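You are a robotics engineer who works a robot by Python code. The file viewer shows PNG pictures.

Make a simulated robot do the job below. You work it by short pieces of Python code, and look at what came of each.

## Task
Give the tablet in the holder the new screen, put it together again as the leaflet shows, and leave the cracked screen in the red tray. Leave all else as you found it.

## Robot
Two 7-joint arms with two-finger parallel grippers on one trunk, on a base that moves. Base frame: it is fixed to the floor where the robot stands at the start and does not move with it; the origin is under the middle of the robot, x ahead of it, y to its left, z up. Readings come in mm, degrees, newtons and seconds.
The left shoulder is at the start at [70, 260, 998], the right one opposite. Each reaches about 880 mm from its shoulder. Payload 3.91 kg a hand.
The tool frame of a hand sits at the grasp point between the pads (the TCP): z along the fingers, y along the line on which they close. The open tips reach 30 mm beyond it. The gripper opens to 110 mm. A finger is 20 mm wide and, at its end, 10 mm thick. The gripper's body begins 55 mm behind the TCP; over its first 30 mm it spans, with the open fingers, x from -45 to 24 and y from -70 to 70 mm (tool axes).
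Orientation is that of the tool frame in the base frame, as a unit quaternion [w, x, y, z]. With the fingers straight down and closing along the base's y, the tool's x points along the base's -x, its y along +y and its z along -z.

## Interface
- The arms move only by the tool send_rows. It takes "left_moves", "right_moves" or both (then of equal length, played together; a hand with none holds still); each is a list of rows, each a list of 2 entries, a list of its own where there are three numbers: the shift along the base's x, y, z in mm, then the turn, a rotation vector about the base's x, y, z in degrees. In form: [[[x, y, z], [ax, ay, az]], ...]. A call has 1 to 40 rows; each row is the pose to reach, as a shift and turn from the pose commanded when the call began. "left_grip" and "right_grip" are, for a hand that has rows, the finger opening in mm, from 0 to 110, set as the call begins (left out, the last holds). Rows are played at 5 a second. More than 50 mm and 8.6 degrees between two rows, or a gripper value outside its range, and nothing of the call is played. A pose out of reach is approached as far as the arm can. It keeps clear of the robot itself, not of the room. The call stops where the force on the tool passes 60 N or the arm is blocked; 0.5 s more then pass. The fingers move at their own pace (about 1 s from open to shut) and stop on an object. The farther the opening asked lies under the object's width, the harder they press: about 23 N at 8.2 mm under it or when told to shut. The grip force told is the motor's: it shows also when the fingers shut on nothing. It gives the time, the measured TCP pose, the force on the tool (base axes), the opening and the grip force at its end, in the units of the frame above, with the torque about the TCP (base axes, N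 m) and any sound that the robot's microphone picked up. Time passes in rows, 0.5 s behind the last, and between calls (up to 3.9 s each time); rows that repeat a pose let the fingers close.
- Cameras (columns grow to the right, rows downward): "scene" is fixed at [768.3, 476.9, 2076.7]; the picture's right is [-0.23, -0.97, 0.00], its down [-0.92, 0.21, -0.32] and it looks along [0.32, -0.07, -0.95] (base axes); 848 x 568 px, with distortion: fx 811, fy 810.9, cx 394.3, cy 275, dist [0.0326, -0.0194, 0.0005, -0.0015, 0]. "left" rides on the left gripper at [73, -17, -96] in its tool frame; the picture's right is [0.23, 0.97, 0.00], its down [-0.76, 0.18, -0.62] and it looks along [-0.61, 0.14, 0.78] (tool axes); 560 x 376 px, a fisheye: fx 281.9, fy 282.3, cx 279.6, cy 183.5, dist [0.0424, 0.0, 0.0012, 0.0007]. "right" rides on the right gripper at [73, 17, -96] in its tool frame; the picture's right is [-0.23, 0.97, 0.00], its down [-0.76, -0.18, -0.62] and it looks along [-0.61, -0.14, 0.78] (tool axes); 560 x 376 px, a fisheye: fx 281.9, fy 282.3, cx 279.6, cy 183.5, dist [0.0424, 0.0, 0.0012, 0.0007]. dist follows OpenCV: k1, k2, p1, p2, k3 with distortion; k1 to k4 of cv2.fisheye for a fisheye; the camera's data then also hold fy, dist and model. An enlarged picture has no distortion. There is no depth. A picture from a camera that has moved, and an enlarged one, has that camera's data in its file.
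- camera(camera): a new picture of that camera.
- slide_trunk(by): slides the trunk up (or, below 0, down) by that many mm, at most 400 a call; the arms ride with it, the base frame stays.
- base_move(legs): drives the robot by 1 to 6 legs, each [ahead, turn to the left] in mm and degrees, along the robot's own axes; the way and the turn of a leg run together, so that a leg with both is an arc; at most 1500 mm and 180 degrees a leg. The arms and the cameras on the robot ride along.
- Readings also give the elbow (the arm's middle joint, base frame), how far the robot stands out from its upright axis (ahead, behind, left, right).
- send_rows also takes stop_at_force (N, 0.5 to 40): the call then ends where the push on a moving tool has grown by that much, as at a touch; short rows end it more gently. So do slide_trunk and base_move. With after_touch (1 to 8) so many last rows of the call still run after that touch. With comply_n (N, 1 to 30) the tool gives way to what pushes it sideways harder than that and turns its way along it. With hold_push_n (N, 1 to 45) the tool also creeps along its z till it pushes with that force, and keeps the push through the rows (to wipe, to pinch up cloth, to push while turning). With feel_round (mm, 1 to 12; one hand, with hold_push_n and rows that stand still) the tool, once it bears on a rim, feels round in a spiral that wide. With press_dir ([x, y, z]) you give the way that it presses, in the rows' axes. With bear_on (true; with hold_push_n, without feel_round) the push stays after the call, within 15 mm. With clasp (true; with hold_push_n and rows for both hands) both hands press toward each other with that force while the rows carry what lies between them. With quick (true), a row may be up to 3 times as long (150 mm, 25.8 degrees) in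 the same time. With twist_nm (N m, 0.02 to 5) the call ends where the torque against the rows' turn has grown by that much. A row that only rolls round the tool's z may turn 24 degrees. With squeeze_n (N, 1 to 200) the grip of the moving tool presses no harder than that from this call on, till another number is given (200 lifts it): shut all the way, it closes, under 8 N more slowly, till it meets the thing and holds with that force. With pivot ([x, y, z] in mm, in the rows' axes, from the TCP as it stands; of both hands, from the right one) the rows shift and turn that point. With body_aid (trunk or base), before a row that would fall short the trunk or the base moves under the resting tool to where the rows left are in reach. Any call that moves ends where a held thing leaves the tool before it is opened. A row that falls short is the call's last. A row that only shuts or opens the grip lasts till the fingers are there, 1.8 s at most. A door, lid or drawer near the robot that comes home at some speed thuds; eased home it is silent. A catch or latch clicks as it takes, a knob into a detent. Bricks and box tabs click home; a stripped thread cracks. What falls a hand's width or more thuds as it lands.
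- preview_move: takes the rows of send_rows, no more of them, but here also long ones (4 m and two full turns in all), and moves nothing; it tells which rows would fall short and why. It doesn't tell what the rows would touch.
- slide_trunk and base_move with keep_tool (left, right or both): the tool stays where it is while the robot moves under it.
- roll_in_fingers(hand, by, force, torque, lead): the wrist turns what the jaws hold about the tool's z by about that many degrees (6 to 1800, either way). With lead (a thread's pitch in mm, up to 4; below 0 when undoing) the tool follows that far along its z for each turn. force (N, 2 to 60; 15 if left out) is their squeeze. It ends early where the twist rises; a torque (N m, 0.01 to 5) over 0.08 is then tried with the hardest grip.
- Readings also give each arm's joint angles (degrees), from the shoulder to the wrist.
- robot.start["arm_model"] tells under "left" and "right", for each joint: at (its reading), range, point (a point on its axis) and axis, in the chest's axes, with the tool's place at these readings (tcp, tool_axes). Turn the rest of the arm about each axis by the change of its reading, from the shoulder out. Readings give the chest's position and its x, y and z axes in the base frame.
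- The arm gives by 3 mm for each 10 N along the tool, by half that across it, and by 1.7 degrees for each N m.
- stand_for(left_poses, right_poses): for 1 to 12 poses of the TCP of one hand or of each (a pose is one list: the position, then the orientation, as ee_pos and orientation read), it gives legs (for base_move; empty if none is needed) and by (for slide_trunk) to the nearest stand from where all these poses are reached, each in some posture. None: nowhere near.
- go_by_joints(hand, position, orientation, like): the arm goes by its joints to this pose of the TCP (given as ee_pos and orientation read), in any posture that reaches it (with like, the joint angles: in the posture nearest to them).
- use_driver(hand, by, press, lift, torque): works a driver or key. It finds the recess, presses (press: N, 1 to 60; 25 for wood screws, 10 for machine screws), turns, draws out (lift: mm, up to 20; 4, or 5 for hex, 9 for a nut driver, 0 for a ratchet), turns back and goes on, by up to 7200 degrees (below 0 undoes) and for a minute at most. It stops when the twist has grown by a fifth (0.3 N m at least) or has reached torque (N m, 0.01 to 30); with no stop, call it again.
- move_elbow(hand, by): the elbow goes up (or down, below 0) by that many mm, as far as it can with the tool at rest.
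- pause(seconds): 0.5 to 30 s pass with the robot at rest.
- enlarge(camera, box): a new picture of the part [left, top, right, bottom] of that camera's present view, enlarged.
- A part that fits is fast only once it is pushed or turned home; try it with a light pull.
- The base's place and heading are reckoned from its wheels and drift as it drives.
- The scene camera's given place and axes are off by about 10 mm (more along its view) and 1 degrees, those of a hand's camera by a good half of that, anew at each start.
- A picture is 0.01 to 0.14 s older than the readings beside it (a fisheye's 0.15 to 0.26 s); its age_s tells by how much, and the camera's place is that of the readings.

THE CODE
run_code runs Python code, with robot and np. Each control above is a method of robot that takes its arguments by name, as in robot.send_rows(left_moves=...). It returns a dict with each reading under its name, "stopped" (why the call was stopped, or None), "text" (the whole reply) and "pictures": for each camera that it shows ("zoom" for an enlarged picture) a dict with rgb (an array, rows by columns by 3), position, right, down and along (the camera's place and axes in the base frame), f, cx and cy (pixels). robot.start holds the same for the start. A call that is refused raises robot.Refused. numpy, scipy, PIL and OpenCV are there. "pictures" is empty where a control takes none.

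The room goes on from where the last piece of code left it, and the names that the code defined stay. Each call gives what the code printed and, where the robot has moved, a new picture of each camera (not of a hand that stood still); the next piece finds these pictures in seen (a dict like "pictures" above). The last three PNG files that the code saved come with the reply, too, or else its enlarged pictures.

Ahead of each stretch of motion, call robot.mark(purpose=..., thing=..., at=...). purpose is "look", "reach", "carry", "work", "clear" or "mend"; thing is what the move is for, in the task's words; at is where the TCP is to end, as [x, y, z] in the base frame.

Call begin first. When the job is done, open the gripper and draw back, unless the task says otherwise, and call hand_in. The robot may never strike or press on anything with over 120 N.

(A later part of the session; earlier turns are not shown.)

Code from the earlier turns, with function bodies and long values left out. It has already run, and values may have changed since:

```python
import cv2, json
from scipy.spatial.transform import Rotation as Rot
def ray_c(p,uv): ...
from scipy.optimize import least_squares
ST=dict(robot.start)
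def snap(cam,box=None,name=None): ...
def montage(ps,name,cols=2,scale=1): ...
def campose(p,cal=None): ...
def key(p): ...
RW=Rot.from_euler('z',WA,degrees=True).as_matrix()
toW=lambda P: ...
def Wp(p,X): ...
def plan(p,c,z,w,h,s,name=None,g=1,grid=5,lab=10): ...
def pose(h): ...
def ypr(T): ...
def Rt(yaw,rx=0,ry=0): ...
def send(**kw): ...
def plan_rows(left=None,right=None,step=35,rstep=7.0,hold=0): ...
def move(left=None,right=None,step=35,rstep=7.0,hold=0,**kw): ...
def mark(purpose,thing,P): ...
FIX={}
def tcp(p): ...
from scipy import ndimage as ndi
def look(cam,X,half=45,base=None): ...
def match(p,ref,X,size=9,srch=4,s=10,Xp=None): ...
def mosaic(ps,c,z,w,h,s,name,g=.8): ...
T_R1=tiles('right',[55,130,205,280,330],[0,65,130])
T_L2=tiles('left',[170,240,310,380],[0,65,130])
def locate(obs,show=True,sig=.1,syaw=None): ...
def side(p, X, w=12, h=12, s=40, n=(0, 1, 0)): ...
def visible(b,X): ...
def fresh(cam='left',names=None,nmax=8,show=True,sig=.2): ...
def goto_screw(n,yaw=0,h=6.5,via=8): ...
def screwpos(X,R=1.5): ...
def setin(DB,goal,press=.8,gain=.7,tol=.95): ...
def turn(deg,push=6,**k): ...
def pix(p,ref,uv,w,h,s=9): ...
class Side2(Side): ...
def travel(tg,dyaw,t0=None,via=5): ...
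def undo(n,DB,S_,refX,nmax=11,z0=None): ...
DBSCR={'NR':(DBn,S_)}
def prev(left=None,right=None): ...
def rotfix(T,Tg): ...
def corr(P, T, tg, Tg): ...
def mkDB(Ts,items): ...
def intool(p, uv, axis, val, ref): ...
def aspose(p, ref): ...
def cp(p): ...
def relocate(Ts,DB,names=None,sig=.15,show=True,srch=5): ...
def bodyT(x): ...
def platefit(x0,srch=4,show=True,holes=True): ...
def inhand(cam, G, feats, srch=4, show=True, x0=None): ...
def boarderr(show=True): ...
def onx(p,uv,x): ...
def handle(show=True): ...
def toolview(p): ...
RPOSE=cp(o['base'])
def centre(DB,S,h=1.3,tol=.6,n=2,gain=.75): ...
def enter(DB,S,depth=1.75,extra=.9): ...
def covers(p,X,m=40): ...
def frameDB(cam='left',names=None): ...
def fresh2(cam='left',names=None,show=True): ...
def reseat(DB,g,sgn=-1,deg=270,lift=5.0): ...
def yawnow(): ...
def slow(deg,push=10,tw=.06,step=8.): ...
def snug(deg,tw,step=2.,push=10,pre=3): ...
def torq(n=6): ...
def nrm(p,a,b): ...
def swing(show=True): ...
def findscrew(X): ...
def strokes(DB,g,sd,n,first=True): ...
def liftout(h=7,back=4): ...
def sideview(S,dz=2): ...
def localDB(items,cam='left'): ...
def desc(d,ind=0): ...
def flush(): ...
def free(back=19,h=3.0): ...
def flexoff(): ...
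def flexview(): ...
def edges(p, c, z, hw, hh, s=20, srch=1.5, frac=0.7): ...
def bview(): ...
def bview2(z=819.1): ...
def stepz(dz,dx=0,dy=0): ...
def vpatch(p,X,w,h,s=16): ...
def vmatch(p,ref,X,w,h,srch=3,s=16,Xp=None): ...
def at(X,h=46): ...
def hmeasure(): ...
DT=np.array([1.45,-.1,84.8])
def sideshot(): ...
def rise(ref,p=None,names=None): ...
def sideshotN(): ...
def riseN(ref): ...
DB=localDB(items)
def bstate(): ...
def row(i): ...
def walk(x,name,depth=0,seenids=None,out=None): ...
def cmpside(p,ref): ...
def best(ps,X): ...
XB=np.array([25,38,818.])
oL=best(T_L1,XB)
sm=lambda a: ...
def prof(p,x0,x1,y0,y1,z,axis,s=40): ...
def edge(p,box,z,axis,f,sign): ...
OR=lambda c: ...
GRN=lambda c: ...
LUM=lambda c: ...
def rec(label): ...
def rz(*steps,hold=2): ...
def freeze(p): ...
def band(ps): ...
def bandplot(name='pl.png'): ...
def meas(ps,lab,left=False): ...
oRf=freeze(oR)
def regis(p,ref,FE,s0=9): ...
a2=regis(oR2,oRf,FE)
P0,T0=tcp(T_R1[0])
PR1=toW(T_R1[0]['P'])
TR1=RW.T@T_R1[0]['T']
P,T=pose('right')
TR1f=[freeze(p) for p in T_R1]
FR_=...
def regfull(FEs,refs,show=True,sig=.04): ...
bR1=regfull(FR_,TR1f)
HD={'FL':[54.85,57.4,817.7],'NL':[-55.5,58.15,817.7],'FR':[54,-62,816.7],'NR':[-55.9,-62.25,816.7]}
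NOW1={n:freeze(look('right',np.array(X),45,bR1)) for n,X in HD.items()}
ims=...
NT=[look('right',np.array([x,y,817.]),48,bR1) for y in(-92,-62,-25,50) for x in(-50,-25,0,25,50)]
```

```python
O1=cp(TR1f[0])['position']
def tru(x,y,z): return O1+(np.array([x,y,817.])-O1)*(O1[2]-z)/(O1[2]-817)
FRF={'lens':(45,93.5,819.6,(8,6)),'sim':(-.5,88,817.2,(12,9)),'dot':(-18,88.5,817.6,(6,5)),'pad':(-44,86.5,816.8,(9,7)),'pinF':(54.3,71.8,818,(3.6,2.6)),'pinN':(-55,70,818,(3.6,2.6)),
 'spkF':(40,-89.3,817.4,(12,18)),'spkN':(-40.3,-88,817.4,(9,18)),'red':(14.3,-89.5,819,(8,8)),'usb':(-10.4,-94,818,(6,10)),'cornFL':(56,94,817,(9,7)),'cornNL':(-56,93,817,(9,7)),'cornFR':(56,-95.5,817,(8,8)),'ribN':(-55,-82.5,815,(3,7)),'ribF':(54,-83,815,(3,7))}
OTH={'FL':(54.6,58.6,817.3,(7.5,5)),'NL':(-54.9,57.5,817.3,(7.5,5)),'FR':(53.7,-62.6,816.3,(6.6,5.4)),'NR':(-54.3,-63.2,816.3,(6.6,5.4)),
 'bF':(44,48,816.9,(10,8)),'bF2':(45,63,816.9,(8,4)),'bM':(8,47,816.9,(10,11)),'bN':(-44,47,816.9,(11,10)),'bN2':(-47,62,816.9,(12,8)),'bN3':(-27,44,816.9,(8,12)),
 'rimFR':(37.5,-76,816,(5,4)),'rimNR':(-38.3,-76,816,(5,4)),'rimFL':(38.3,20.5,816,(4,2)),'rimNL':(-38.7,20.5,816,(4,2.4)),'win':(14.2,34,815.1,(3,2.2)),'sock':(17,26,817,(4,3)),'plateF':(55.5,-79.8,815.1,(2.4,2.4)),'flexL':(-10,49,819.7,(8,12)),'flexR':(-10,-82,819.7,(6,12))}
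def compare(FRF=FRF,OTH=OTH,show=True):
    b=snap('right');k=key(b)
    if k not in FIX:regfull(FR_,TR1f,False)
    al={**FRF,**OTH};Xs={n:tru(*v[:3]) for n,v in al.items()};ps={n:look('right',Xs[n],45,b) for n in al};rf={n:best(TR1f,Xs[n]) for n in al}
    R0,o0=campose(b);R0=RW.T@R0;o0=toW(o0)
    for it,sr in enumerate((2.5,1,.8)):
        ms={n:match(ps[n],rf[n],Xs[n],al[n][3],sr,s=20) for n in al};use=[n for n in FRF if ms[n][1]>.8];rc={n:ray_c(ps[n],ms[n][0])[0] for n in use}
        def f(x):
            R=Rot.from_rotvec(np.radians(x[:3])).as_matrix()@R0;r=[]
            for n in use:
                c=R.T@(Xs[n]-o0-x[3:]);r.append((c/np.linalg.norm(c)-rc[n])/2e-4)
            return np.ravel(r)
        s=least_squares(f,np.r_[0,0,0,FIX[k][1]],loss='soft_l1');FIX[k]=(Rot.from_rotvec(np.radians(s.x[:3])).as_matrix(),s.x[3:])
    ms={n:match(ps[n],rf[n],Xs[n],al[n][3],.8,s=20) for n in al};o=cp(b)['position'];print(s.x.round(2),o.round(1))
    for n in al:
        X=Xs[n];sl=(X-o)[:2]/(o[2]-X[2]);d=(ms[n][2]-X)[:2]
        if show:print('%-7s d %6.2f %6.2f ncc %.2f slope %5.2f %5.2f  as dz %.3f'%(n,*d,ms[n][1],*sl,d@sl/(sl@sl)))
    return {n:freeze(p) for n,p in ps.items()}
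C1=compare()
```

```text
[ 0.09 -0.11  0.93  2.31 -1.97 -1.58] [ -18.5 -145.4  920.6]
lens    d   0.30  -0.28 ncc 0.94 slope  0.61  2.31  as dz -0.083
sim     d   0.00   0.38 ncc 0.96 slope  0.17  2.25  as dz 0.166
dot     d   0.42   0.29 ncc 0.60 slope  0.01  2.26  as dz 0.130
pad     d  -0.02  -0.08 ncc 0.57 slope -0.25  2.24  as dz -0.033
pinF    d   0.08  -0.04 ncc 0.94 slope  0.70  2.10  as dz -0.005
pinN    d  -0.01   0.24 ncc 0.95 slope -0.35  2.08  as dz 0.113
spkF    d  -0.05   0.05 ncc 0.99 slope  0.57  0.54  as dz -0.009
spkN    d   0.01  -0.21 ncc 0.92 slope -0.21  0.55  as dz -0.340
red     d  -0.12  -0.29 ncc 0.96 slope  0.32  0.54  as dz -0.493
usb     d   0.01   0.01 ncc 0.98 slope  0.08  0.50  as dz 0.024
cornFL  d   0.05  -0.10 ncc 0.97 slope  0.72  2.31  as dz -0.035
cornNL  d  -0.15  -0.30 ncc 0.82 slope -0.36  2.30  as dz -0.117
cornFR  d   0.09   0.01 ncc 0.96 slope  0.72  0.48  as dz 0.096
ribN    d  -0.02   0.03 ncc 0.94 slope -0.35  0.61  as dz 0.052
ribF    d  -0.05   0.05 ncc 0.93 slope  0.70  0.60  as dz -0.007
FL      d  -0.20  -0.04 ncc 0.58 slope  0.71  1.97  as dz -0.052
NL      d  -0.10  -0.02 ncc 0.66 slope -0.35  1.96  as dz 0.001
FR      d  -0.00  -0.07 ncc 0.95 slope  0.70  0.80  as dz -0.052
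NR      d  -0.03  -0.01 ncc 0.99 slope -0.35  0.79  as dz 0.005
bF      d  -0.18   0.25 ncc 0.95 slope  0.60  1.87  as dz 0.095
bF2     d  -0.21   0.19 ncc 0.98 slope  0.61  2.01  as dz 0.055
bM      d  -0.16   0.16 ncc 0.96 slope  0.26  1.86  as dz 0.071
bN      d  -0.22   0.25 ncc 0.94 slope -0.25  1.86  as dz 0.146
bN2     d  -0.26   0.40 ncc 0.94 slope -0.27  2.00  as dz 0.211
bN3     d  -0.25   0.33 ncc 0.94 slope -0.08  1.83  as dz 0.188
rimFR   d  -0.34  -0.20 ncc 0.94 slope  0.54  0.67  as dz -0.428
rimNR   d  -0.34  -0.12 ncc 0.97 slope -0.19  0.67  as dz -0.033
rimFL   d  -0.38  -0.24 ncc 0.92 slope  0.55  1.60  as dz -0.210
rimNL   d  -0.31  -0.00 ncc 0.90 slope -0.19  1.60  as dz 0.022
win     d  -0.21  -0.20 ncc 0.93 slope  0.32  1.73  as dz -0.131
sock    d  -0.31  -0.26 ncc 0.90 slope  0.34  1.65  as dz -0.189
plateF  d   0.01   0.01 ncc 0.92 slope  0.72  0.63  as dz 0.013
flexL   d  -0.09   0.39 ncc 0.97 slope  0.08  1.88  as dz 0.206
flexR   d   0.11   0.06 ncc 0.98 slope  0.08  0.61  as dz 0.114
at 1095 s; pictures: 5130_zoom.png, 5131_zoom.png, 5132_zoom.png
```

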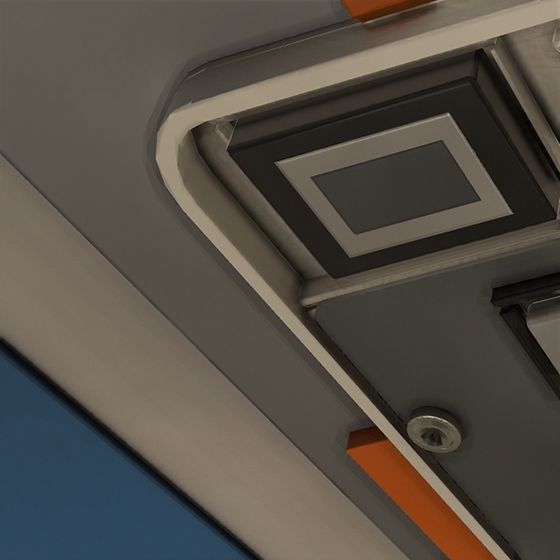

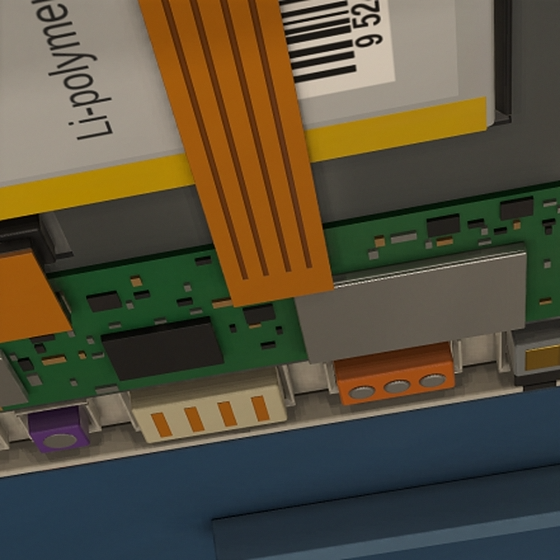

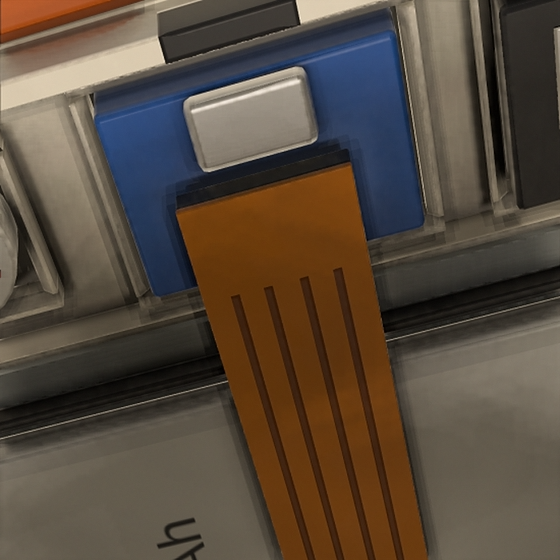

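```python
pb=freeze(look('right',np.array([25,38,818.]),45))
for lab,ps in(('orig',oRf),('now',pb)):
    f=edge(ps,(20,34,46,52.5),819.7,'y',OR,-1);xl=edge(ps,(14.5,18.5,30,46),819.7,'x',OR,1);xh=edge(ps,(35,39,40,46),819.7,'x',OR,-1)
    t,cc=prof(ps,20,33,19,29,819.7,'y');v=ndi.gaussian_filter1d(LUM(cc),2);o_=ndi.gaussian_filter1d(OR(cc),2)
    print(lab,'far %.2f xl %.2f xh %.2f'%(f,xl,xh));print('  y',np.round(t[::8],1).tolist());print('  L',v[::8].astype(int).tolist());print('  O',o_[::8].astype(int).tolist())
for n,X in(('FL',[54.85,57.4,817.3]),('NL',[-55.5,58.15,817.3])):
    X=tru(*OTH[n][:3]);ref=best(TR1f,X)
    for lab,dz,w,h in(('low arc',-1.3,6.4,1.8),('left',0,0,0)):
        if w:print(n,vmatch(C1[n],ref,X+[0,0,dz],w,h,1,s=30))
    Xp=tru(*FRF['pinF' if n=='FL' else 'pinN'][:3]);print(' pin',vmatch(C1['pinF' if n=='FL' else 'pinN'],best(TR1f,Xp),Xp+[0,0,.2],3.2,1.8,1,s=30))
montage([plan(p,(26,38),817,40,34,23,None,.55,1,5) for p in(oRf,pb)],'q1.png',2)
```

```text
orig far 49.15 xl 16.52 xh 36.58
  y [19.0, 19.2, 19.4, 19.6, 19.8, 20.0, 20.2, 20.4, 20.6, 20.8, 21.0, 21.2, 21.4, 21.6, 21.8, 22.0, 22.2, 22.4, 22.6, 22.8, 23.0, 23.2, 23.4, 23.6, 23.8, 24.0, 24.2, 24.4, 24.6, 24.8, 25.0, 25.2, 25.4, 25.6, 25.8, 26.0, 26.2, 26.4, 26.6, 26.8, 27.0, 27.2, 27.4, 27.6, 27.8, 28.0, 28.2, 28.4, 28.6, 28.8]
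  L [3, 3, 9, 10, 10, 10, 9, 10, 13, 15, 15, 14, 16, 18, 19, 22, 30, 37, 35, 26, 17, 13, 14, 13, 12, 12, 13, 14, 15, 16, 17, 18, 18, 18, 21, 31, 43, 49, 49, 47, 49, 62, 75, 76, 73, 72, 72, 72, 72, 72]
  O [8, 4, 4, 3, 4, 4, 4, 4, 5, 5, 5, 5, 6, 6, 6, 6, 6, 6, 6, 5, 4, 4, 4, 4, 4, 4, 5, 5, 5, 5, 5, 6, 6, 6, 10, 18, 31, 45, 56, 63, 72, 85, 100, 112, 118, 119, 120, 120, 119, 119]
now far 48.80 xl 17.07 xh 37.08
  y [19.0, 19.2, 19.4, 19.6, 19.8, 20.0, 20.2, 20.4, 20.6, 20.8, 21.0, 21.2, 21.4, 21.6, 21.8, 22.0, 22.2, 22.4, 22.6, 22.8, 23.0, 23.2, 23.4, 23.6, 23.8, 24.0, 24.2, 24.4, 24.6, 24.8, 25.0, 25.2, 25.4, 25.6, 25.8, 26.0, 26.2, 26.4, 26.6, 26.8, 27.0, 27.2, 27.4, 27.6, 27.8, 28.0, 28.2, 28.4, 28.6, 28.8]
  L [5, 5, 13, 14, 13, 13, 13, 15, 18, 19, 19, 20, 22, 23, 28, 41, 49, 44, 33, 24, 22, 19, 16, 14, 16, 16, 16, 18, 19, 20, 22, 23, 24, 24, 25, 32, 46, 58, 62, 60, 57, 65, 85, 98, 97, 94, 93, 93, 93, 93]
  O [11, 6, 5, 4, 4, 5, 5, 5, 6, 6, 6, 7, 7, 7, 8, 8, 8, 7, 6, 5, 4, 4, 4, 4, 5, 5, 5, 5, 6, 6, 6, 7, 7, 7, 8, 14, 27, 45, 62, 74, 82, 95, 115, 134, 147, 153, 154, 154, 154, 154]
FL (array([ 0.03, -0.04]), 0.96)
 pin (array([ 0.07, -0.03]), 0.98)
NL (array([-0.06,  0.02]), 0.96)
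 pin (array([0.03, 0.1 ]), 0.98)
at 1095 s; pictures: q1.png
```

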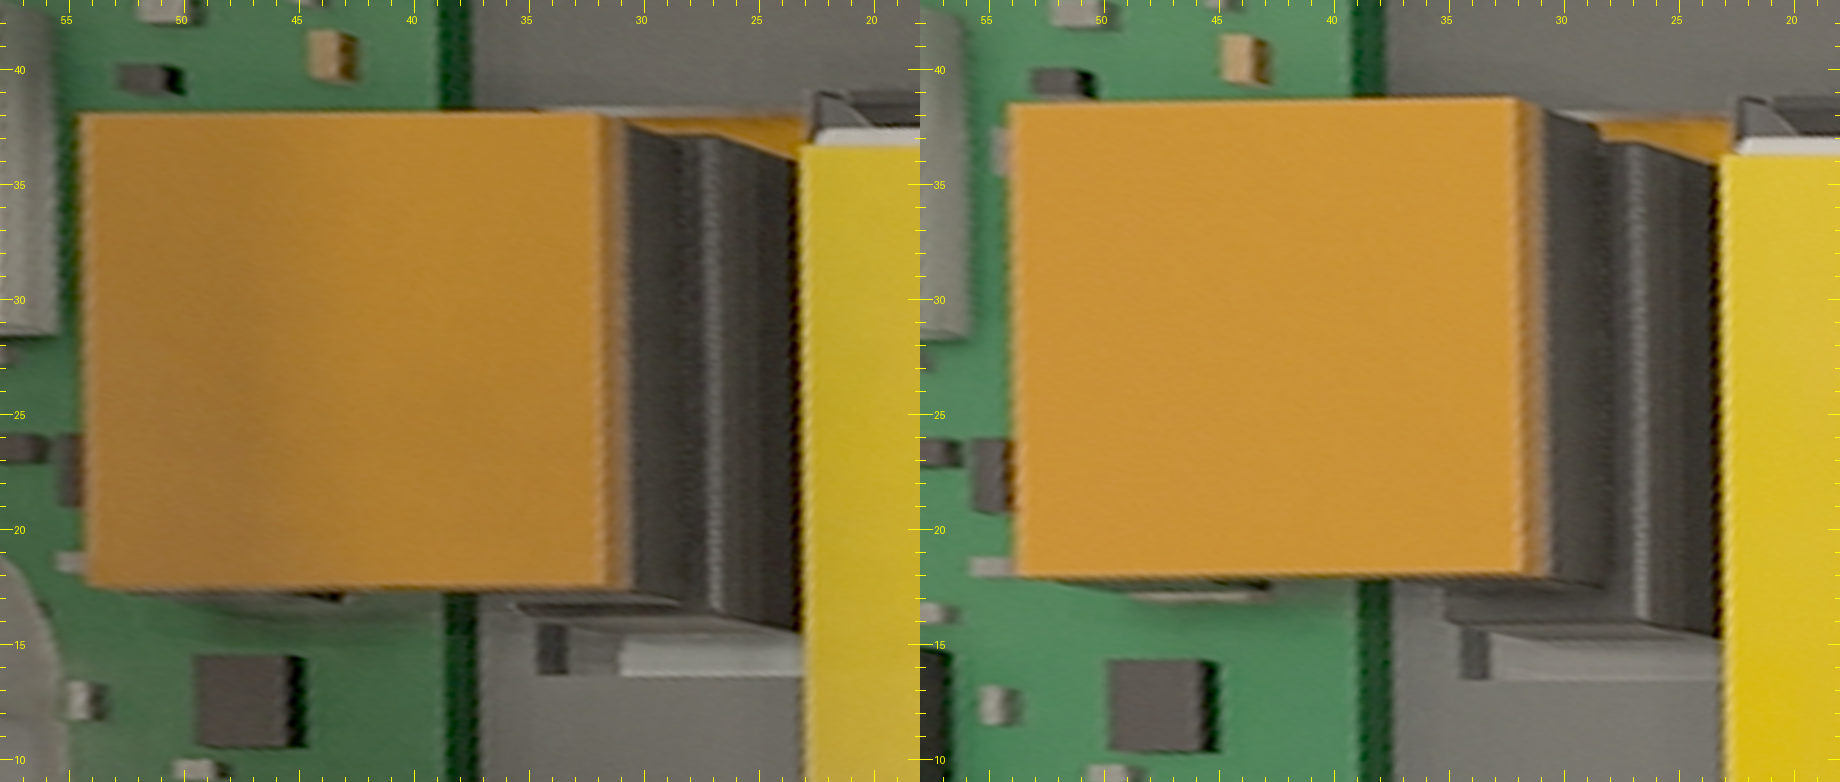

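```python
oLf=freeze(oL);oL2=best(T_L2,XB)
FEL=[([12.5,47.5,817],6),([7.5,44,817],5),([41,44,816.9],4),([2,49,816.9],6),([44,51,816.9],6),([12.5,54.5,817],4),([22,55,817],5),([37,54,817],5)]
old=dict(FIX);b2=regis(oL2,oLf,FEL,5);FIX.clear();FIX.update(old)
for lab,ps in(('welded',oLf),('loose, plate pressed',b2)):
    print(lab,cp(ps)['position'].round(1),'far %.2f near %.2f xl %.2f xh %.2f'%(edge(ps,(20,34,47,52),819.7,'y',OR,-1),edge(ps,(29,35,25.5,29.5),819.7,'y',OR,1),edge(ps,(14,18,40,48),819.7,'x',OR,1),edge(ps,(34,38,40,48),819.7,'x',OR,-1)))
    for X,s in(([38,36,815.1],4),([38,22,816],4),([15,37,815.1],3)):
        m=match(ps,oLf,np.array(X,float),s,1.5);print('   ',X,np.round(m[2]-X,2)[:2],round(m[1],2))
for lab,ps in(('welded',oRf),('loose',a2)):
    t,cc=prof(ps,20,33,24,29,819.7,'y');v=ndi.gaussian_filter1d(LUM(cc),2);m=(t>26.9)&(t<28.3);g=np.gradient(v)
    print(lab,'near top edge %.2f far %.2f xl %.2f xh %.2f'%(t[m][g[m].argmax()],edge(ps,(20,34,46,52.5),819.7,'y',OR,-1),edge(ps,(14.5,18.5,38,46),819.7,'x',OR,1),edge(ps,(35,39,40,46),819.7,'x',OR,-1)))
```

```text
[(0.98, [0.0, 0.01]), (0.98, [-0.01, 0.01]), (0.99, [-0.01, -0.01]), (1.0, [0.01, -0.02]), (0.99, [0.0, 0.01]), (0.99, [0.01, -0.0]), (1.0, [0.01, -0.01])]
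welded [-27.8 102.  960.8] far 49.61 near 27.53 xl 16.25 xh 36.34
    [38, 36, 815.1] [ 0. -0.] 1.0
    [38, 22, 816] [-0. -0.] 1.0
    [15, 37, 815.1] [ 0. -0.] 1.0
loose, plate pressed [-28.7 100.8 961.2] far 49.67 near 27.44 xl 16.23 xh 36.33
    [38, 36, 815.1] [0.03 0.01] 0.98
    [38, 22, 816] [-0.02 -0.03] 0.99
    [15, 37, 815.1] [-0.01 -0.23] 0.66
welded near top edge 27.20 far 49.15 xl 16.50 xh 36.58
loose near top edge 27.62 far 49.03 xl 16.42 xh 36.55
at 1095 s; pictures: none, as the robot has not moved
```

```python
def pl_(p,X,w,s=30):
    a=(np.arange(int(w*s))-w*s/2)/s;A_,B_=np.meshgrid(a,a,indexing='ij')
    uv=Wp(p,np.c_[X[0]+A_.ravel(),X[1]+B_.ravel(),np.full(A_.size,X[2])]).reshape(*A_.shape,2).astype(np.float32)
    return cv2.remap(np.asarray(p['rgb']),uv[...,0],uv[...,1],cv2.INTER_CUBIC).astype(np.float32),A_,B_
def mshift(p,ref,X,w,maskf,s=30,only=None):
    a,A_,B_=pl_(ref,X,w,s);m=maskf(A_,B_);f=lambda im:ndi.gaussian_filter(np.sqrt(im.clip(1)),(1.5,1.5,0));a=f(a);b=f(pl_(p,X,w,s)[0])
    def res(d):
        dd=(d[0],0) if only=='x' else d
        bb=np.stack([ndi.shift(b[...,c],(-dd[0]*s,-dd[1]*s),order=1,mode='nearest') for c in range(3)],-1);r=[]
        for c in range(3):
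            u=bb[...,c][m];v=a[...,c][m];M=np.c_[u,np.ones_like(u)];r.append(M@np.linalg.lstsq(M,v,rcond=None)[0]-v)
        return np.concatenate(r)
    sol=least_squares(res,[.013] if only else [.013,.013],diff_step=None,x_scale=.1,loss='soft_l1',f_scale=.3,jac='3-point',method='trf') if False else None
    from scipy.optimize import minimize
    o=minimize(lambda d:np.mean(np.sqrt(res(d)**2+.1)),[0.]*(1 if only else 2),method='Nelder-Mead',options=dict(initial_simplex=[[0.],[.1]] if only else [[0,0],[.1,0],[0,.1]],xatol=.002,fatol=1e-6));return o.x
def heads(pics,names=HD):
    for n in names:
        X=tru(*OTH[n][:3]);ref=best(TR1f,X);p=pics[n];o=cp(p)['position'];sl=(X-o)[:2]/(o[2]-X[2]);sg=np.sign(X[0])
        e=np.abs(sl)*.7
        def hm(A,B):
            t=np.clip((A*sl[0]+B*sl[1])/(sl@sl),-.9,.1);r=np.hypot(A-t*sl[0],B-t*sl[1]);r2=np.hypot(A-.5*sl[0],B-.5*sl[1]);return (r<3.25)&(r2>2.0)&(A*sg<1.6)
        d=mshift(p,ref,X,13,hm)
        Xw=np.array([sg*58.6+(-.1 if sg>0 else -.6),X[1],817.]);dw=mshift(p,ref,Xw,16,lambda A,B:(np.abs(A)<1.25)&(np.abs(B)<7.5),only='x')
        print(n,'head',d.round(3),'wall',dw.round(3),'slope',sl.round(2),'dz by wall %.3f'%((d[0]-dw[0])/sl[0]),'dz by y %.3f'%(d[1]/sl[1]))
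heads(C1)
X=tru(*OTH['FR'][:3]);montage([pl_(best(TR1f,tru(*OTH[n][:3])),tru(*OTH[n][:3]),13)[0].clip(0,160).astype(np.float32).__mul__(1.59).astype(np.uint8) for n in HD]+[pl_(C1[n],tru(*OTH[n][:3]),13)[0].clip(0,160).__mul__(1.59).astype(np.uint8) for n in HD],'q1.png',4)
```

```text
FL head [ 0.04 -0.07] wall [0.04] slope [0.71 1.97] dz by wall -0.001 dz by y -0.033
NL head [-0.05  0.04] wall [0.01] slope [-0.35  1.96] dz by wall 0.155 dz by y 0.022
FR head [-0.01 -0.06] wall [0.07] slope [0.7 0.8] dz by wall -0.120 dz by y -0.069
NR head [-0.04 -0.01] wall [-0.07] slope [-0.35  0.79] dz by wall -0.104 dz by y -0.015
at 1095 s; pictures: q1.png
```

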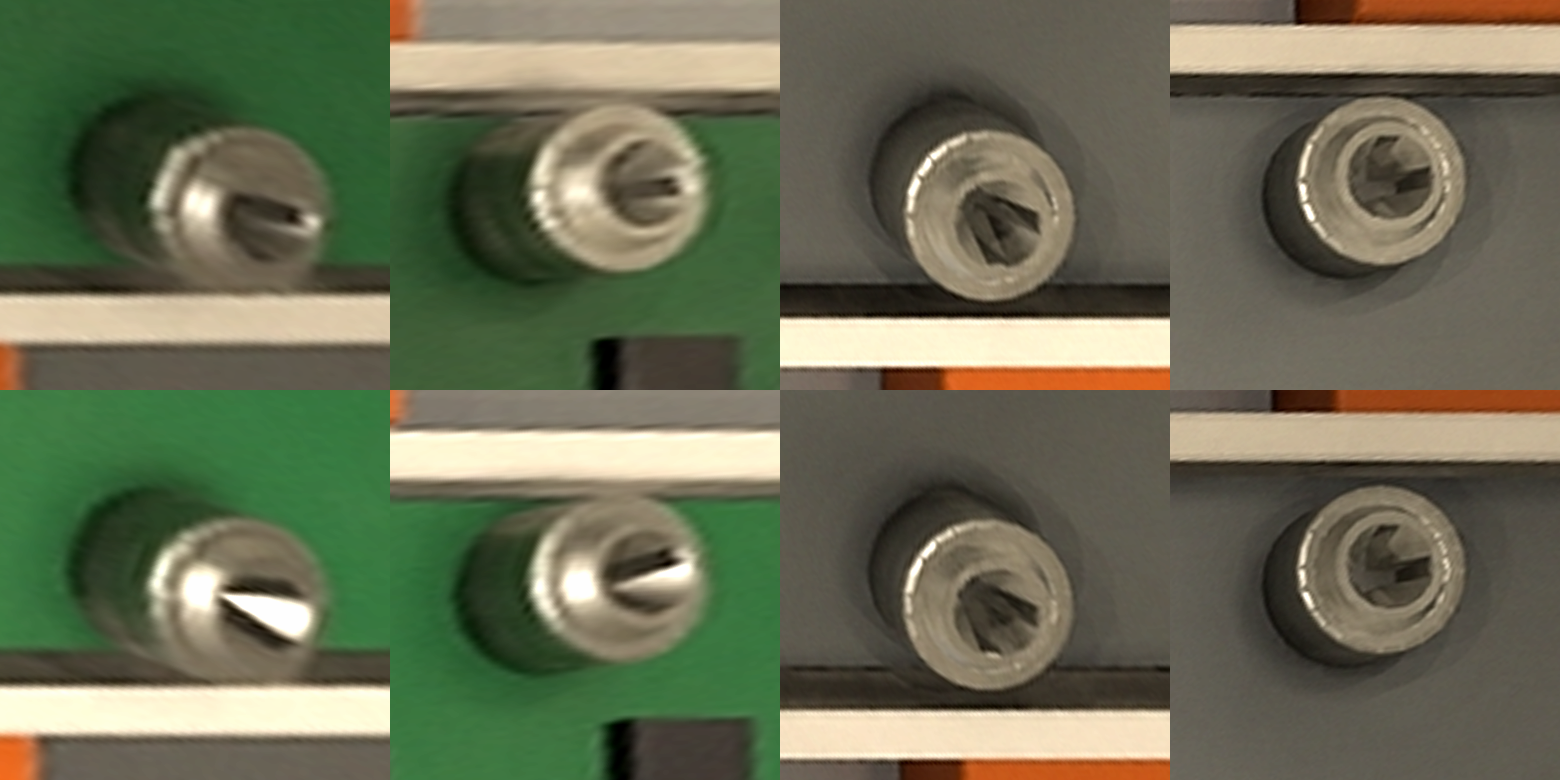

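```python
print(desc(DBSCR));print(desc(DB));print(DT,desc(RPOSE),RPOSE['position'])
for i in list(range(391,402))+list(range(484,491))+list(range(507,513)):row(i)
```

```text
{NR: [{spkN: [<pic left tip [-54.94 -60.73 876.47] ypr [ 0.13 -0.08 -0.46] w 13.3>, [-40.5 -89.3 817.4], [10, 16]], bNR: [<pic left tip [-54.94 -60.73 876.47] ypr [ 0.13 -0.08 -0.46] w 13.3>, [ -70.6  -109.9   810.48], 9], sim: [<pic left tip [-54.94 -60.73 876.47] ypr [ 0.13 -0.08 -0.46] w 13.3>, [  4.  88. 817.], [12, 18]], dots: [<pic left tip [-54.94 -60.73 876.47] ypr [ 0.13 -0.08 -0.46] w 13.3>, [-24.   88.6 817. ], [8, 16]], fence: [<pic left tip [-54.94 -60.73 876.47] ypr [ 0.13 -0.08 -0.46] w 13.3>, [-69.46 -59.79 812.8 ], 8], pc: [<pic left tip [-54.94 -60.73 876.47] ypr [ 0.13 -0.08 -0.46] w 13.3>, [-57.98 -78.87 815.  ], 7]}, [-55.08 -61.87 816.7 ]], FR: [{spkF: [<pic left tip [ 55.41 -62.3  876.44] ypr [ 0.54 -0.02 -0.54] w 13.3>, [ 40.  -89.5 817.4], [10, 16]], text2: [<pic left tip [ 55.41 -62.3  876.44] ypr [ 0.54 -0.02 -0.54] w 13.3>, [  6. -55. 819.], [8, 20]], bFR: [<pic left tip [ 55.41 -62.3  876.44] ypr [ 0.54 -0.02 -0.54] w 13.3>, [  69.44 -110.42  810.4 ], 9], text1: [<pic left tip [ 55.41 -62.3  876.44] ypr [ 0.54 -0.02 -0.54] w 13.3>, [ 22.  -8. 819.], [12, 22]], chips: [<pic left tip [ 55.41 -62.3  876.44] ypr [ 0.54 -0.02 -0.54] w 13.3>, [ 44.   47.  816.6], 10], fFL: [<pic left tip [ 55.41 -62.3  876.44] ypr [ 0.54 -0.02 -0.54] w 13.3>, [ 66.37  59.9  812.8 ], 8]}, [ 54.23 -62.17 816.7 ]]}
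{yellow: [<pic left tip [-57.36  56.04 875.16] ypr [174.47   0.31   0.25] w 13.3>, [-45.  86. 817.], 8], dots: [<pic left tip [-57.36  56.04 875.16] ypr [174.47   0.31   0.25] w 13.3>, [-24.   88.6 817.2], 8], sh: [<pic left tip [-57.36  56.04 875.16] ypr [174.47   0.31   0.25] w 13.3>, [-13.   53.  818.2], 8], bar: [<pic left tip [-57.36  56.04 875.16] ypr [174.47   0.31   0.25] w 13.3>, [-26.  -33.  819.2], 8], bar2: [<pic left tip [-57.36  56.04 875.16] ypr [174.47   0.31   0.25] w 13.3>, [-26.    2.  819.2], 8], NR: [<pic left tip [-57.36  56.04 875.16] ypr [174.47   0.31   0.25] w 13.3>, [-55.6 -62.3 816.7], 8], rim: [<pic left tip [-57.36  56.04 875.16] ypr [174.47   0.31   0.25] w 13.3>, [-38.  22. 817.], 7]}
[ 1.45 -0.1  84.8 ] <pic right tip [-535.45 -964.64  867.86] ypr [126.02  20.63  15.02] w 84.0> [ -15.34 -383.69  950.13]
391 t=898.0 l tip[ 52.8 -60.6 875.6] F[ 1.  -2.1 -1.9] M[-0.14 -0.16 -0.02] w14 | r tip[   2.8 -273.8  874.1] F[ 0.4 -0.2  0.4] M[ 0.03 -0.    0.  ] w84 |  [] 
392 t=899.6 l tip[ 53.7 -61.9 871.8] F[0.4 0.4 1.4] M[ 0.02 -0.04  0.  ] w14 | r tip[   2.4 -273.7  874. ] F[-0.2 -0.3 -0.2] M[-0.01  0.03  0.01] w84 |  [] 
393 t=900.1 l tip[ 53.8 -62.  871.8] F[ 0.9  0.8 -0.6] M[ 0.05 -0.06  0.  ] w14 | r tip[   2.4 -273.7  874.1] F[0.9 0.5 0.3] M[0. 0. 0.] w84 |  [] 
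394 t=900.6 l tip[ 53.8 -62.  871.8] F[ 1.   0.6 -0.4] M[ 0.09 -0.1   0.01] w14 | r tip[   2.4 -273.7  874.1] F[0.3 0.8 0.2] M[0.   0.01 0.  ] w84 |  [] 
395 t=901.1 l tip[ 53.8 -62.  871.8] F[ 1.2  1.5 -0.1] M[ 0.05 -0.05 -0.01] w14 | r tip[   2.4 -273.7  874.1] F[ 0.6 -0.6 -0.2] M[-0.01  0.02  0.01] w84 |  [] 
396 t=901.6 l tip[ 53.8 -62.  871.8] F[0.5 0.3 1.1] M[ 0.08 -0.07  0.  ] w14 | r tip[   2.4 -273.7  874.1] F[-0.1 -0.4 -0.1] M[ 0.04  0.02 -0.05] w84 |  [] 
397 t=902.5 l tip[ 54.3 -61.2 876.7] F[-0.4  0.1  0.5] M[-0.01  0.01  0.01] w14 | r tip[   2.6 -273.7  874. ] F[-0.   0.2  0.5] M[ 0.    0.   -0.03] w84 |  [] 
398 t=904.8 l tip[-55.8 -61.  876.7] F[-0.2  0.4 -0.4] M[-0.05  0.02 -0.03] w14 | r tip[   2.3 -274.   874.1] F[0.5 0.2 0.1] M[-0.04 -0.02 -0.03] w84 |  [] 
399 t=905.7 l tip[-57.4 -61.2 874.1] F[0.4 0.  0.1] M[ 0.    0.01 -0.01] w14 | r tip[   2.4 -273.7  874.1] F[0.  0.  0.6] M[ 0.02 -0.02 -0.01] w84 |  [] 
400 t=906.6 l tip[-56.6 -60.7 874.3] F[ 0.6  0.2 -0.6] M[ 0.01  0.02 -0.02] w14 | r tip[   2.5 -273.8  874. ] F[-0.2  0.8  0.5] M[ 0.04  0.   -0.02] w84 |  [] 
401 t=907.6 l tip[-55.5 -60.1 872.7] F[0.6 1.4 5. ] M[ 0.16 -0.07  0.02] w14 | r tip[   2.4 -273.7  874.1] F[ 0.5  0.1 -0.2] M[ 0.02 -0.04  0.  ] w84 |  [] 
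484 t=1032.0 l tip[-13.3 346.2 857.2] F[0.3 0.4 0.9] M[ 0.02  0.03 -0.02] w13 | r tip[   3.3 -274.3  873.9] F[ 0.7  0.1 -0.6] M[-0.01  0.   -0.01] w84 |  [] 
485 t=1033.8 l tip[-15.7 347.2 909.9] F[ 0.1 -0.1 -0.3] M[-0.02 -0.02 -0.01] w13 | r tip[   3.3 -274.3  873.9] F[ 0.7 -0.4  0. ] M[ 0.03 -0.02 -0.04] w84 |  [] 
486 t=1036.6 l tip[ 56.2  57.1 876.2] F[-0.8  0.3 -0.3] M[-0.05  0.01 -0.02] w13 | r tip[   3.4 -274.1  874. ] F[-0.3  0.1 -0.3] M[0.   0.   0.01] w84 |  [] 
487 t=1037.4 l tip[ 53.   58.  876.7] F[ 0.5 -0.3  0.4] M[ 0.02 -0.04 -0.02] w13 | r tip[   3.6 -274.5  873.8] F[ 0.2 -0.5 -0.6] M[ 0.02 -0.01  0.  ] w84 |  [] 
488 t=1038.3 l tip[ 54.3  59.5 873.6] F[ 1.1 -0.5  0.5] M[ 0.01 -0.03 -0.02] w13 | r tip[   3.5 -274.4  873.9] F[-0.5  0.2  0. ] M[0.02 0.02 0.01] w84 |  [] 
489 t=1039.2 l tip[ 53.1  57.8 872.2] F[-0.9  1.2  0.9] M[0.03 0.03 0.  ] w13 | r tip[   3.3 -274.3  873.9] F[-0.3  0.3  0.5] M[0.01 0.01 0.01] w84 |  [] 
490 t=1040.2 l tip[ 53.   57.7 872.1] F[0.4 1.1 7.7] M[ 0.1  -0.03 -0.01] w13 | r tip[   2.9 -274.4  874. ] F[ 0.2  0.3 -0.4] M[-0.02 -0.03 -0.01] w84 |  [] 
507 t=1056.1 l tip[ 55.   57.6 875.9] F[ 0.7 -0.5  0.9] M[ 0.04  0.   -0.01] w13 | r tip[   3.5 -274.3  874. ] F[0.1 0.7 0.1] M[ 0.01 -0.    0.02] w84 |  [] 
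508 t=1059.4 l tip[-56.9  57.7 875.8] F[ 0.5 -0.3  0. ] M[-0.02 -0.01 -0.01] w13 | r tip[   3.5 -274.4  873.9] F[ 0.6  0.2 -0.4] M[-0.01  0.01  0.  ] w84 |  [] 
509 t=1060.3 l tip[-56.   57.4 874.7] F[-0.4  0.6 -0.6] M[ 0.01 -0.    0.  ] w13 | r tip[   3.5 -274.4  873.9] F[-0.3  0.5  0. ] M[-0.   -0.03 -0.02] w84 |  [] 
510 t=1061.2 l tip[-55.5  59.  873. ] F[ 1.6 -1.5  3.9] M[-0.09 -0.09  0.  ] w13 | r tip[   3.3 -274.7  873.9] F[ 1.  -0.   0.3] M[-0.02 -0.    0.01] w84 |  [] 
511 t=1062.4 l tip[-56.9  58.8 873.4] F[ 1.  -1.6  6.2] M[-0.14 -0.05 -0.02] w13 | r tip[   3.3 -274.7  873.9] F[-0.4  0.3  0. ] M[ 0.04  0.02 -0.05] w84 |  [] 
512 t=1066.0 l tip[-53.2  58.2 871.8] F[0.1 0.6 8.8] M[ 0.05  0.1  -0.04] w13 | r tip[   3.1 -274.6  874. ] F[ 0.2  0.  -0.1] M[0.01 0.01 0.02] w84 |  []
at 1095 s; pictures: none, as the robot has not moved
```

```python
Tg=Rt(172);SFR=np.array([54.0,-62.0,816.7]);Pg=SFR+[0,0,4.2]-Tg@DT
P,T=pose('left');PR,TRn=pose('right')
Lw=[(P+[6,-40,2],None),(Pg+[-4,28,14],Tg),(Pg,Tg,12)]
Rw=[(PR+[0,-30,14],None),(np.array([3.5,-287,900.5]),Rt(90,25))]
kw=plan_rows(Lw,Rw,hold=2);print(len(kw['left_moves']),robot.preview_move(**kw)['text'][:300])
mark('mend','far-right screw',Pg)
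r=send(**kw,right_grip=84)
P,T,DB=fresh2('left');print(P+T@DT);swing()
S,p=findscrew(SFR);print(S)
FIX.pop(key(snap('right')),None)
montage([plan(p,S[:2],816.7,14,14,36,None,.7,1,5),side(look('right',SFR,10),SFR+[0,0,2],14,14,36)],'q1.png',2)
```

```text
17 every row is in reach
t 1099.3 stopped: None ["left joints allow a turn about the tool's z of: [180.0, -170.0]", "right joints allow a turn about the tool's z of: [100.0, -240.0]"]
left P [ 51.54 -63.05 905.6 ] ypr [171.84  -0.14   0.08] F [ 0.64 -0.03 -0.1 ] M [-0.01  0.   -0.03] w 13.3 gf 23.6 q [91, 5, -111, 104, -69, -4, 1]
right P [   3.42 -284.77  898.6 ] ypr [89.74 25.36 -0.06] F [ 0.34 -0.12  0.3 ] M [ 0.01 -0.03 -0.04] w 84.4 gf 0.1 q [79, 45, -103, 123, -52, -10, 69]
left TCP [ 52.49 -64.89 905.78] ypr [172.18  -0.1    0.11] tip [ 52.43 -64.94 875.79] corr [ 0.03 -0.03  0.26  0.45 -1.97  0.12] res [0.03 0.32 0.2  0.14]
  ncc {'purple': 0.9, 'cam': 0.76, 'sim': 0.97, 'spkF': 0.82}
[ 53.77 -65.14 820.98]
  cap moved [-0.02 -0.02] 0.97
screw (0.7142051458358765, array([ 53.49, -62.48, 816.7 ])) (0.6156445145606995, array([ 53.66, -62.47, 816.7 ]))
[ 53.58 -62.47 816.7 ]
at 1099 s; pictures: scene, right, left, q1.png
```

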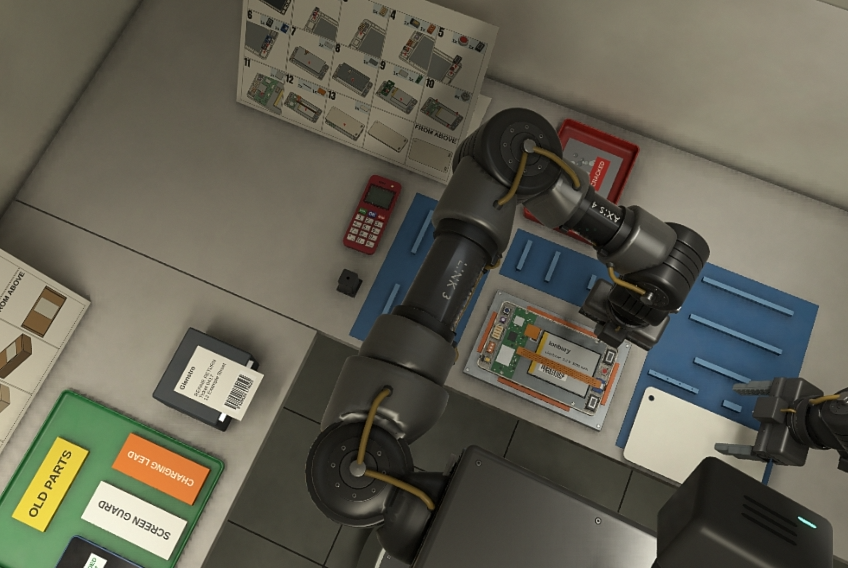

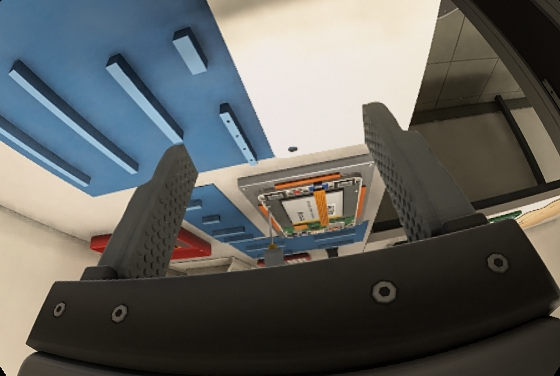

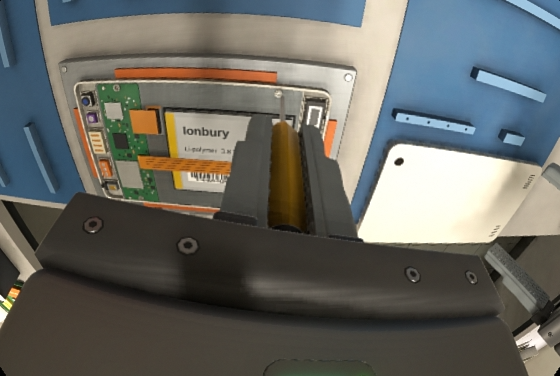

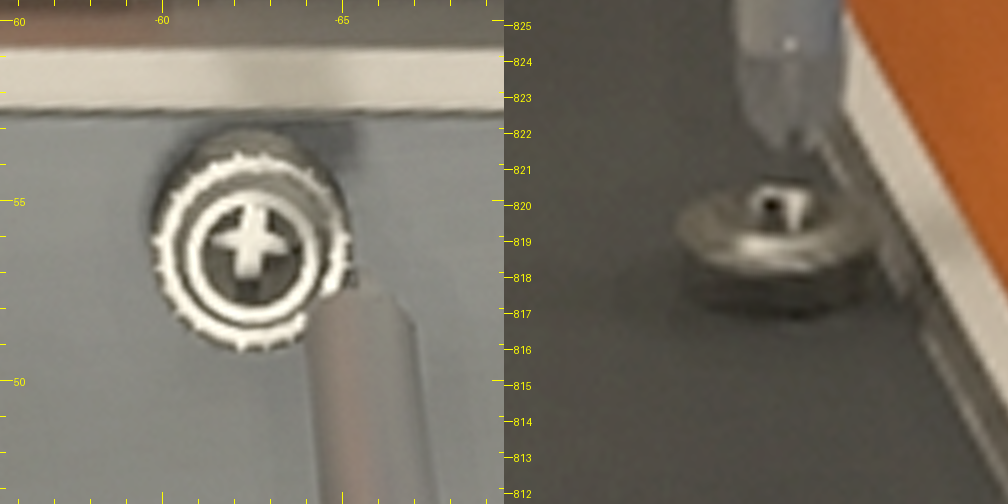

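```python
t=centre(DB,S,h=1.3,tol=.55,n=2)
p=snap('left',[235,45,325,135]);FIX.pop(key(snap('right')),None)
montage([plan(p,S[:2],816.7,14,14,36,None,.7,1,5),side(look('right',SFR,10),SFR+[0,0,2],14,14,36)],'q1.png',2)
```

```text
tip-screw [-0.05 -2.7   4.2 ]
  tip-screw [0.22 0.71 0.84]
  tip-screw [-0.12 -0.5   0.69]
at 1101 s; pictures: scene, left, q1.png
```

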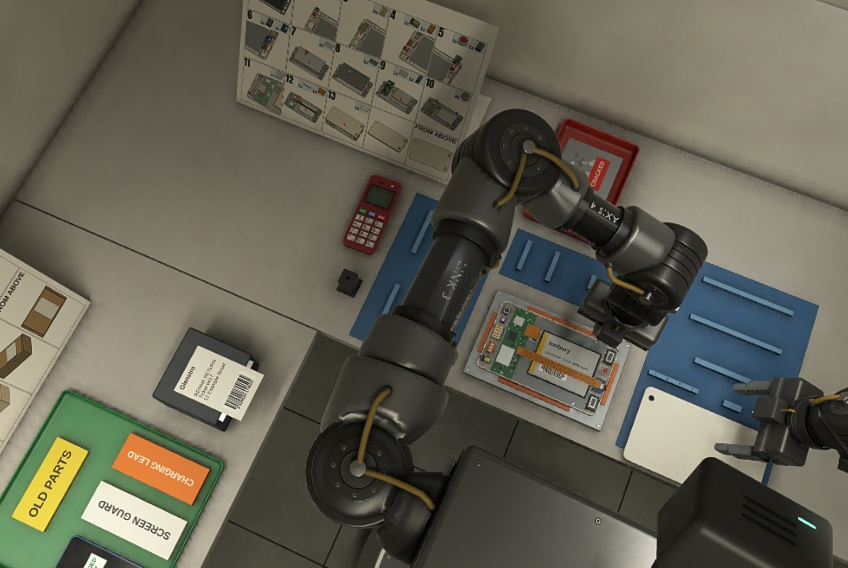

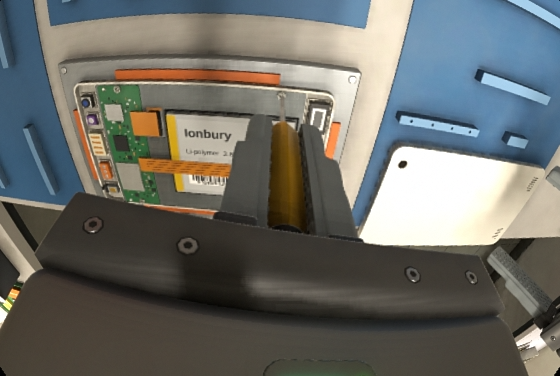

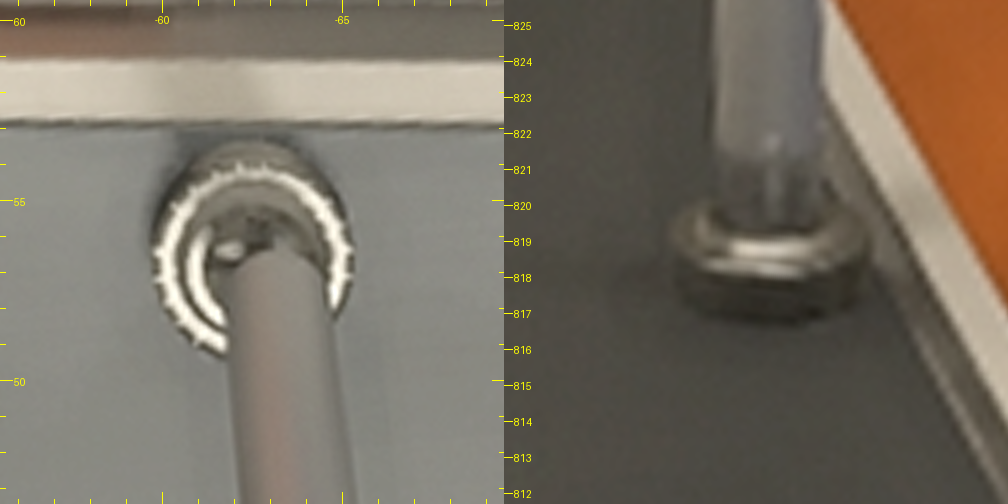

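```python
t=enter(DB,S);swing()
FIX.pop(key(snap('right')),None);FRA=freeze(look('right',SFR,14))
montage([side(FRA,SFR+[0,0,2],14,14,36)],'q1.png',1);print(np.array(ST['left_ft_torque'])@RW)
```

```text
in: tip-screw [ 0.14  0.09 -0.46] F [-2.32  0.28  5.4 ]
  cap moved [-0.02 -0.02] 0.97
[ 0.01  0.13 -0.02]
at 1102 s; pictures: scene, q1.png
```

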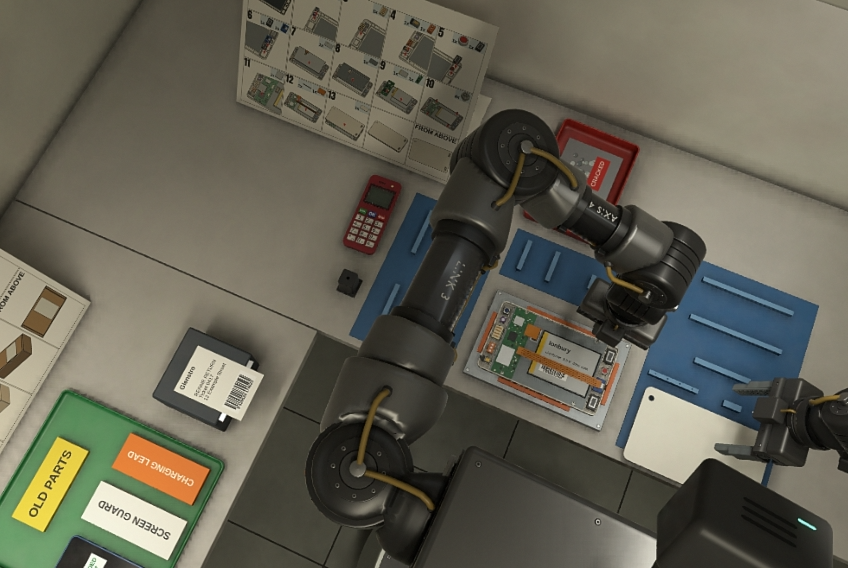

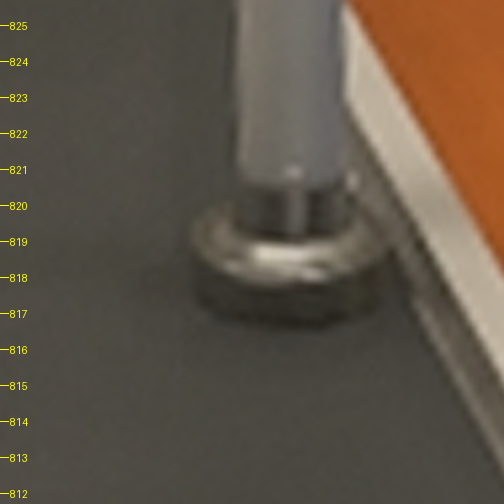

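```python
mark('mend','far-right screw',pose('left')[0])
r=snug(126,.35,step=11,push=7,pre=2)
print(yawnow());swing()
FIX.pop(key(snap('right')),None);FRB=freeze(look('right',SFR,14))
montage([side(FRA,SFR+[0,0,2],14,14,36),side(FRB,SFR+[0,0,2],14,14,36)],'q1.png',2);print(np.array(ST['left_ft_torque'])@RW)
```

```text
| snug turned -126.1 F [-0.7   0.61  8.1 ] M [0.02, -0.04, -0.04] w 13.3 t 1105.5
297.9631343964292
  cap moved [-0.08 -0.03] 0.92
[ 0.04 -0.02 -0.04]
at 1105 s; pictures: scene, left, q1.png
```

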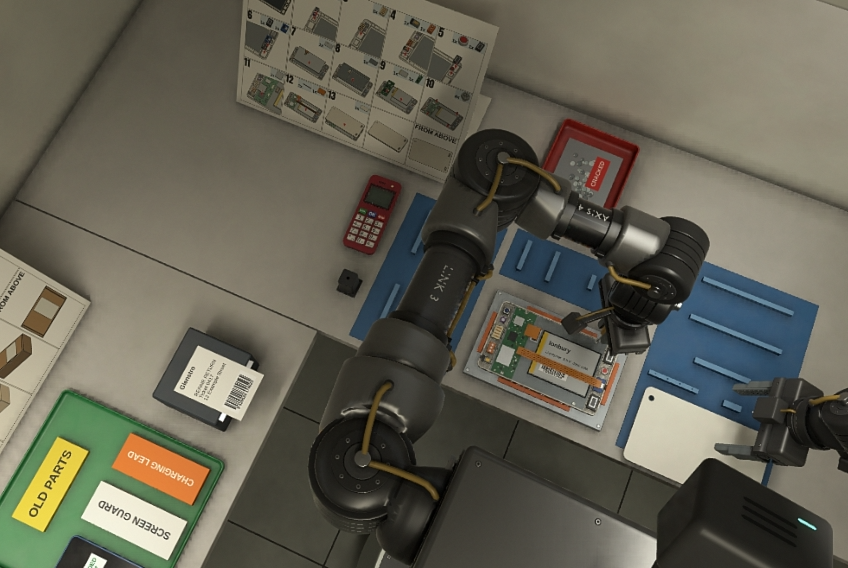

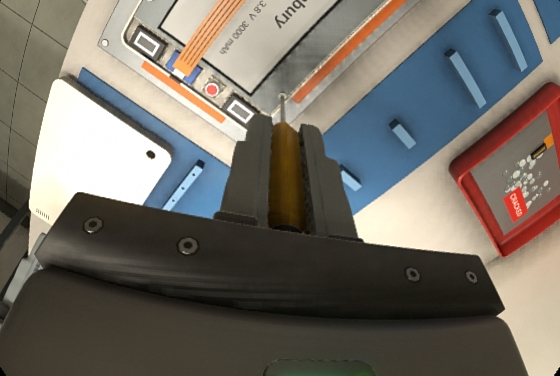

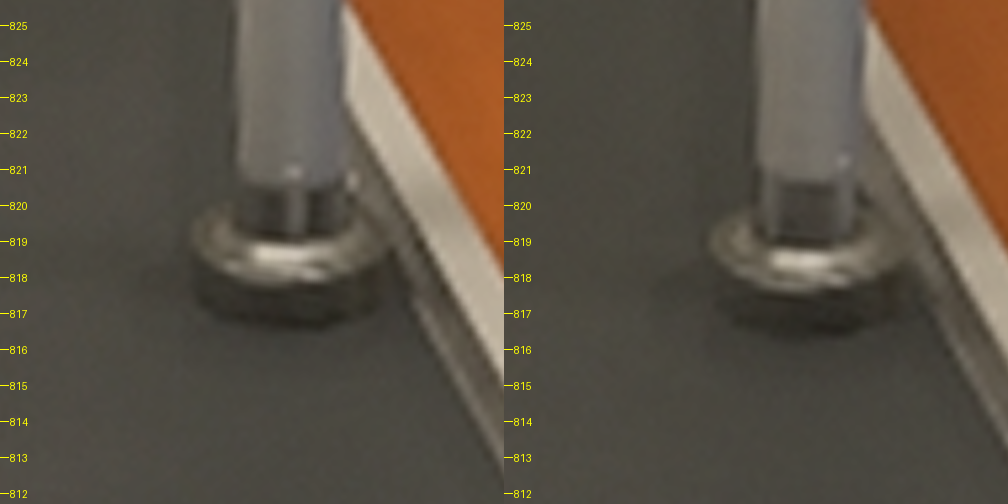

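```python
mark('clear','far-right screw',pose('left')[0]+[0,0,6])
free(-14,4.2)
P,T,DB2=fresh2('left');print(P+T@DT)
S2,p=findscrew(SFR)
FIX.pop(key(snap('right')),None);FRC=freeze(look('right',SFR,14))
montage([plan(p,S2[:2],816.7,14,14,36,None,.7,1,5),side(FRC,SFR+[0,0,2],14,14,36)],'q1.png',2)
```

```text
cap moved [-0.08 -0.02] 0.93
[ 0.68  0.25 -1.  ]
left TCP [ 52.62 -63.98 903.96] ypr [-75.85   0.16  -0.29] tip [ 52.77 -63.89 873.96] corr [-0.01 -0.01 -0.05 -1.91 -1.17  0.27] res [0.19 0.21]
  ncc {'spkN': 0.91, 'red': 0.9}
[ 52.6  -62.36 819.16]
screw (0.22681087255477905, array([ 53.42, -63.1 , 816.7 ])) (0.5782069563865662, array([ 53.35, -62.79, 816.7 ]))
at 1107 s; pictures: scene, left, q1.png
```

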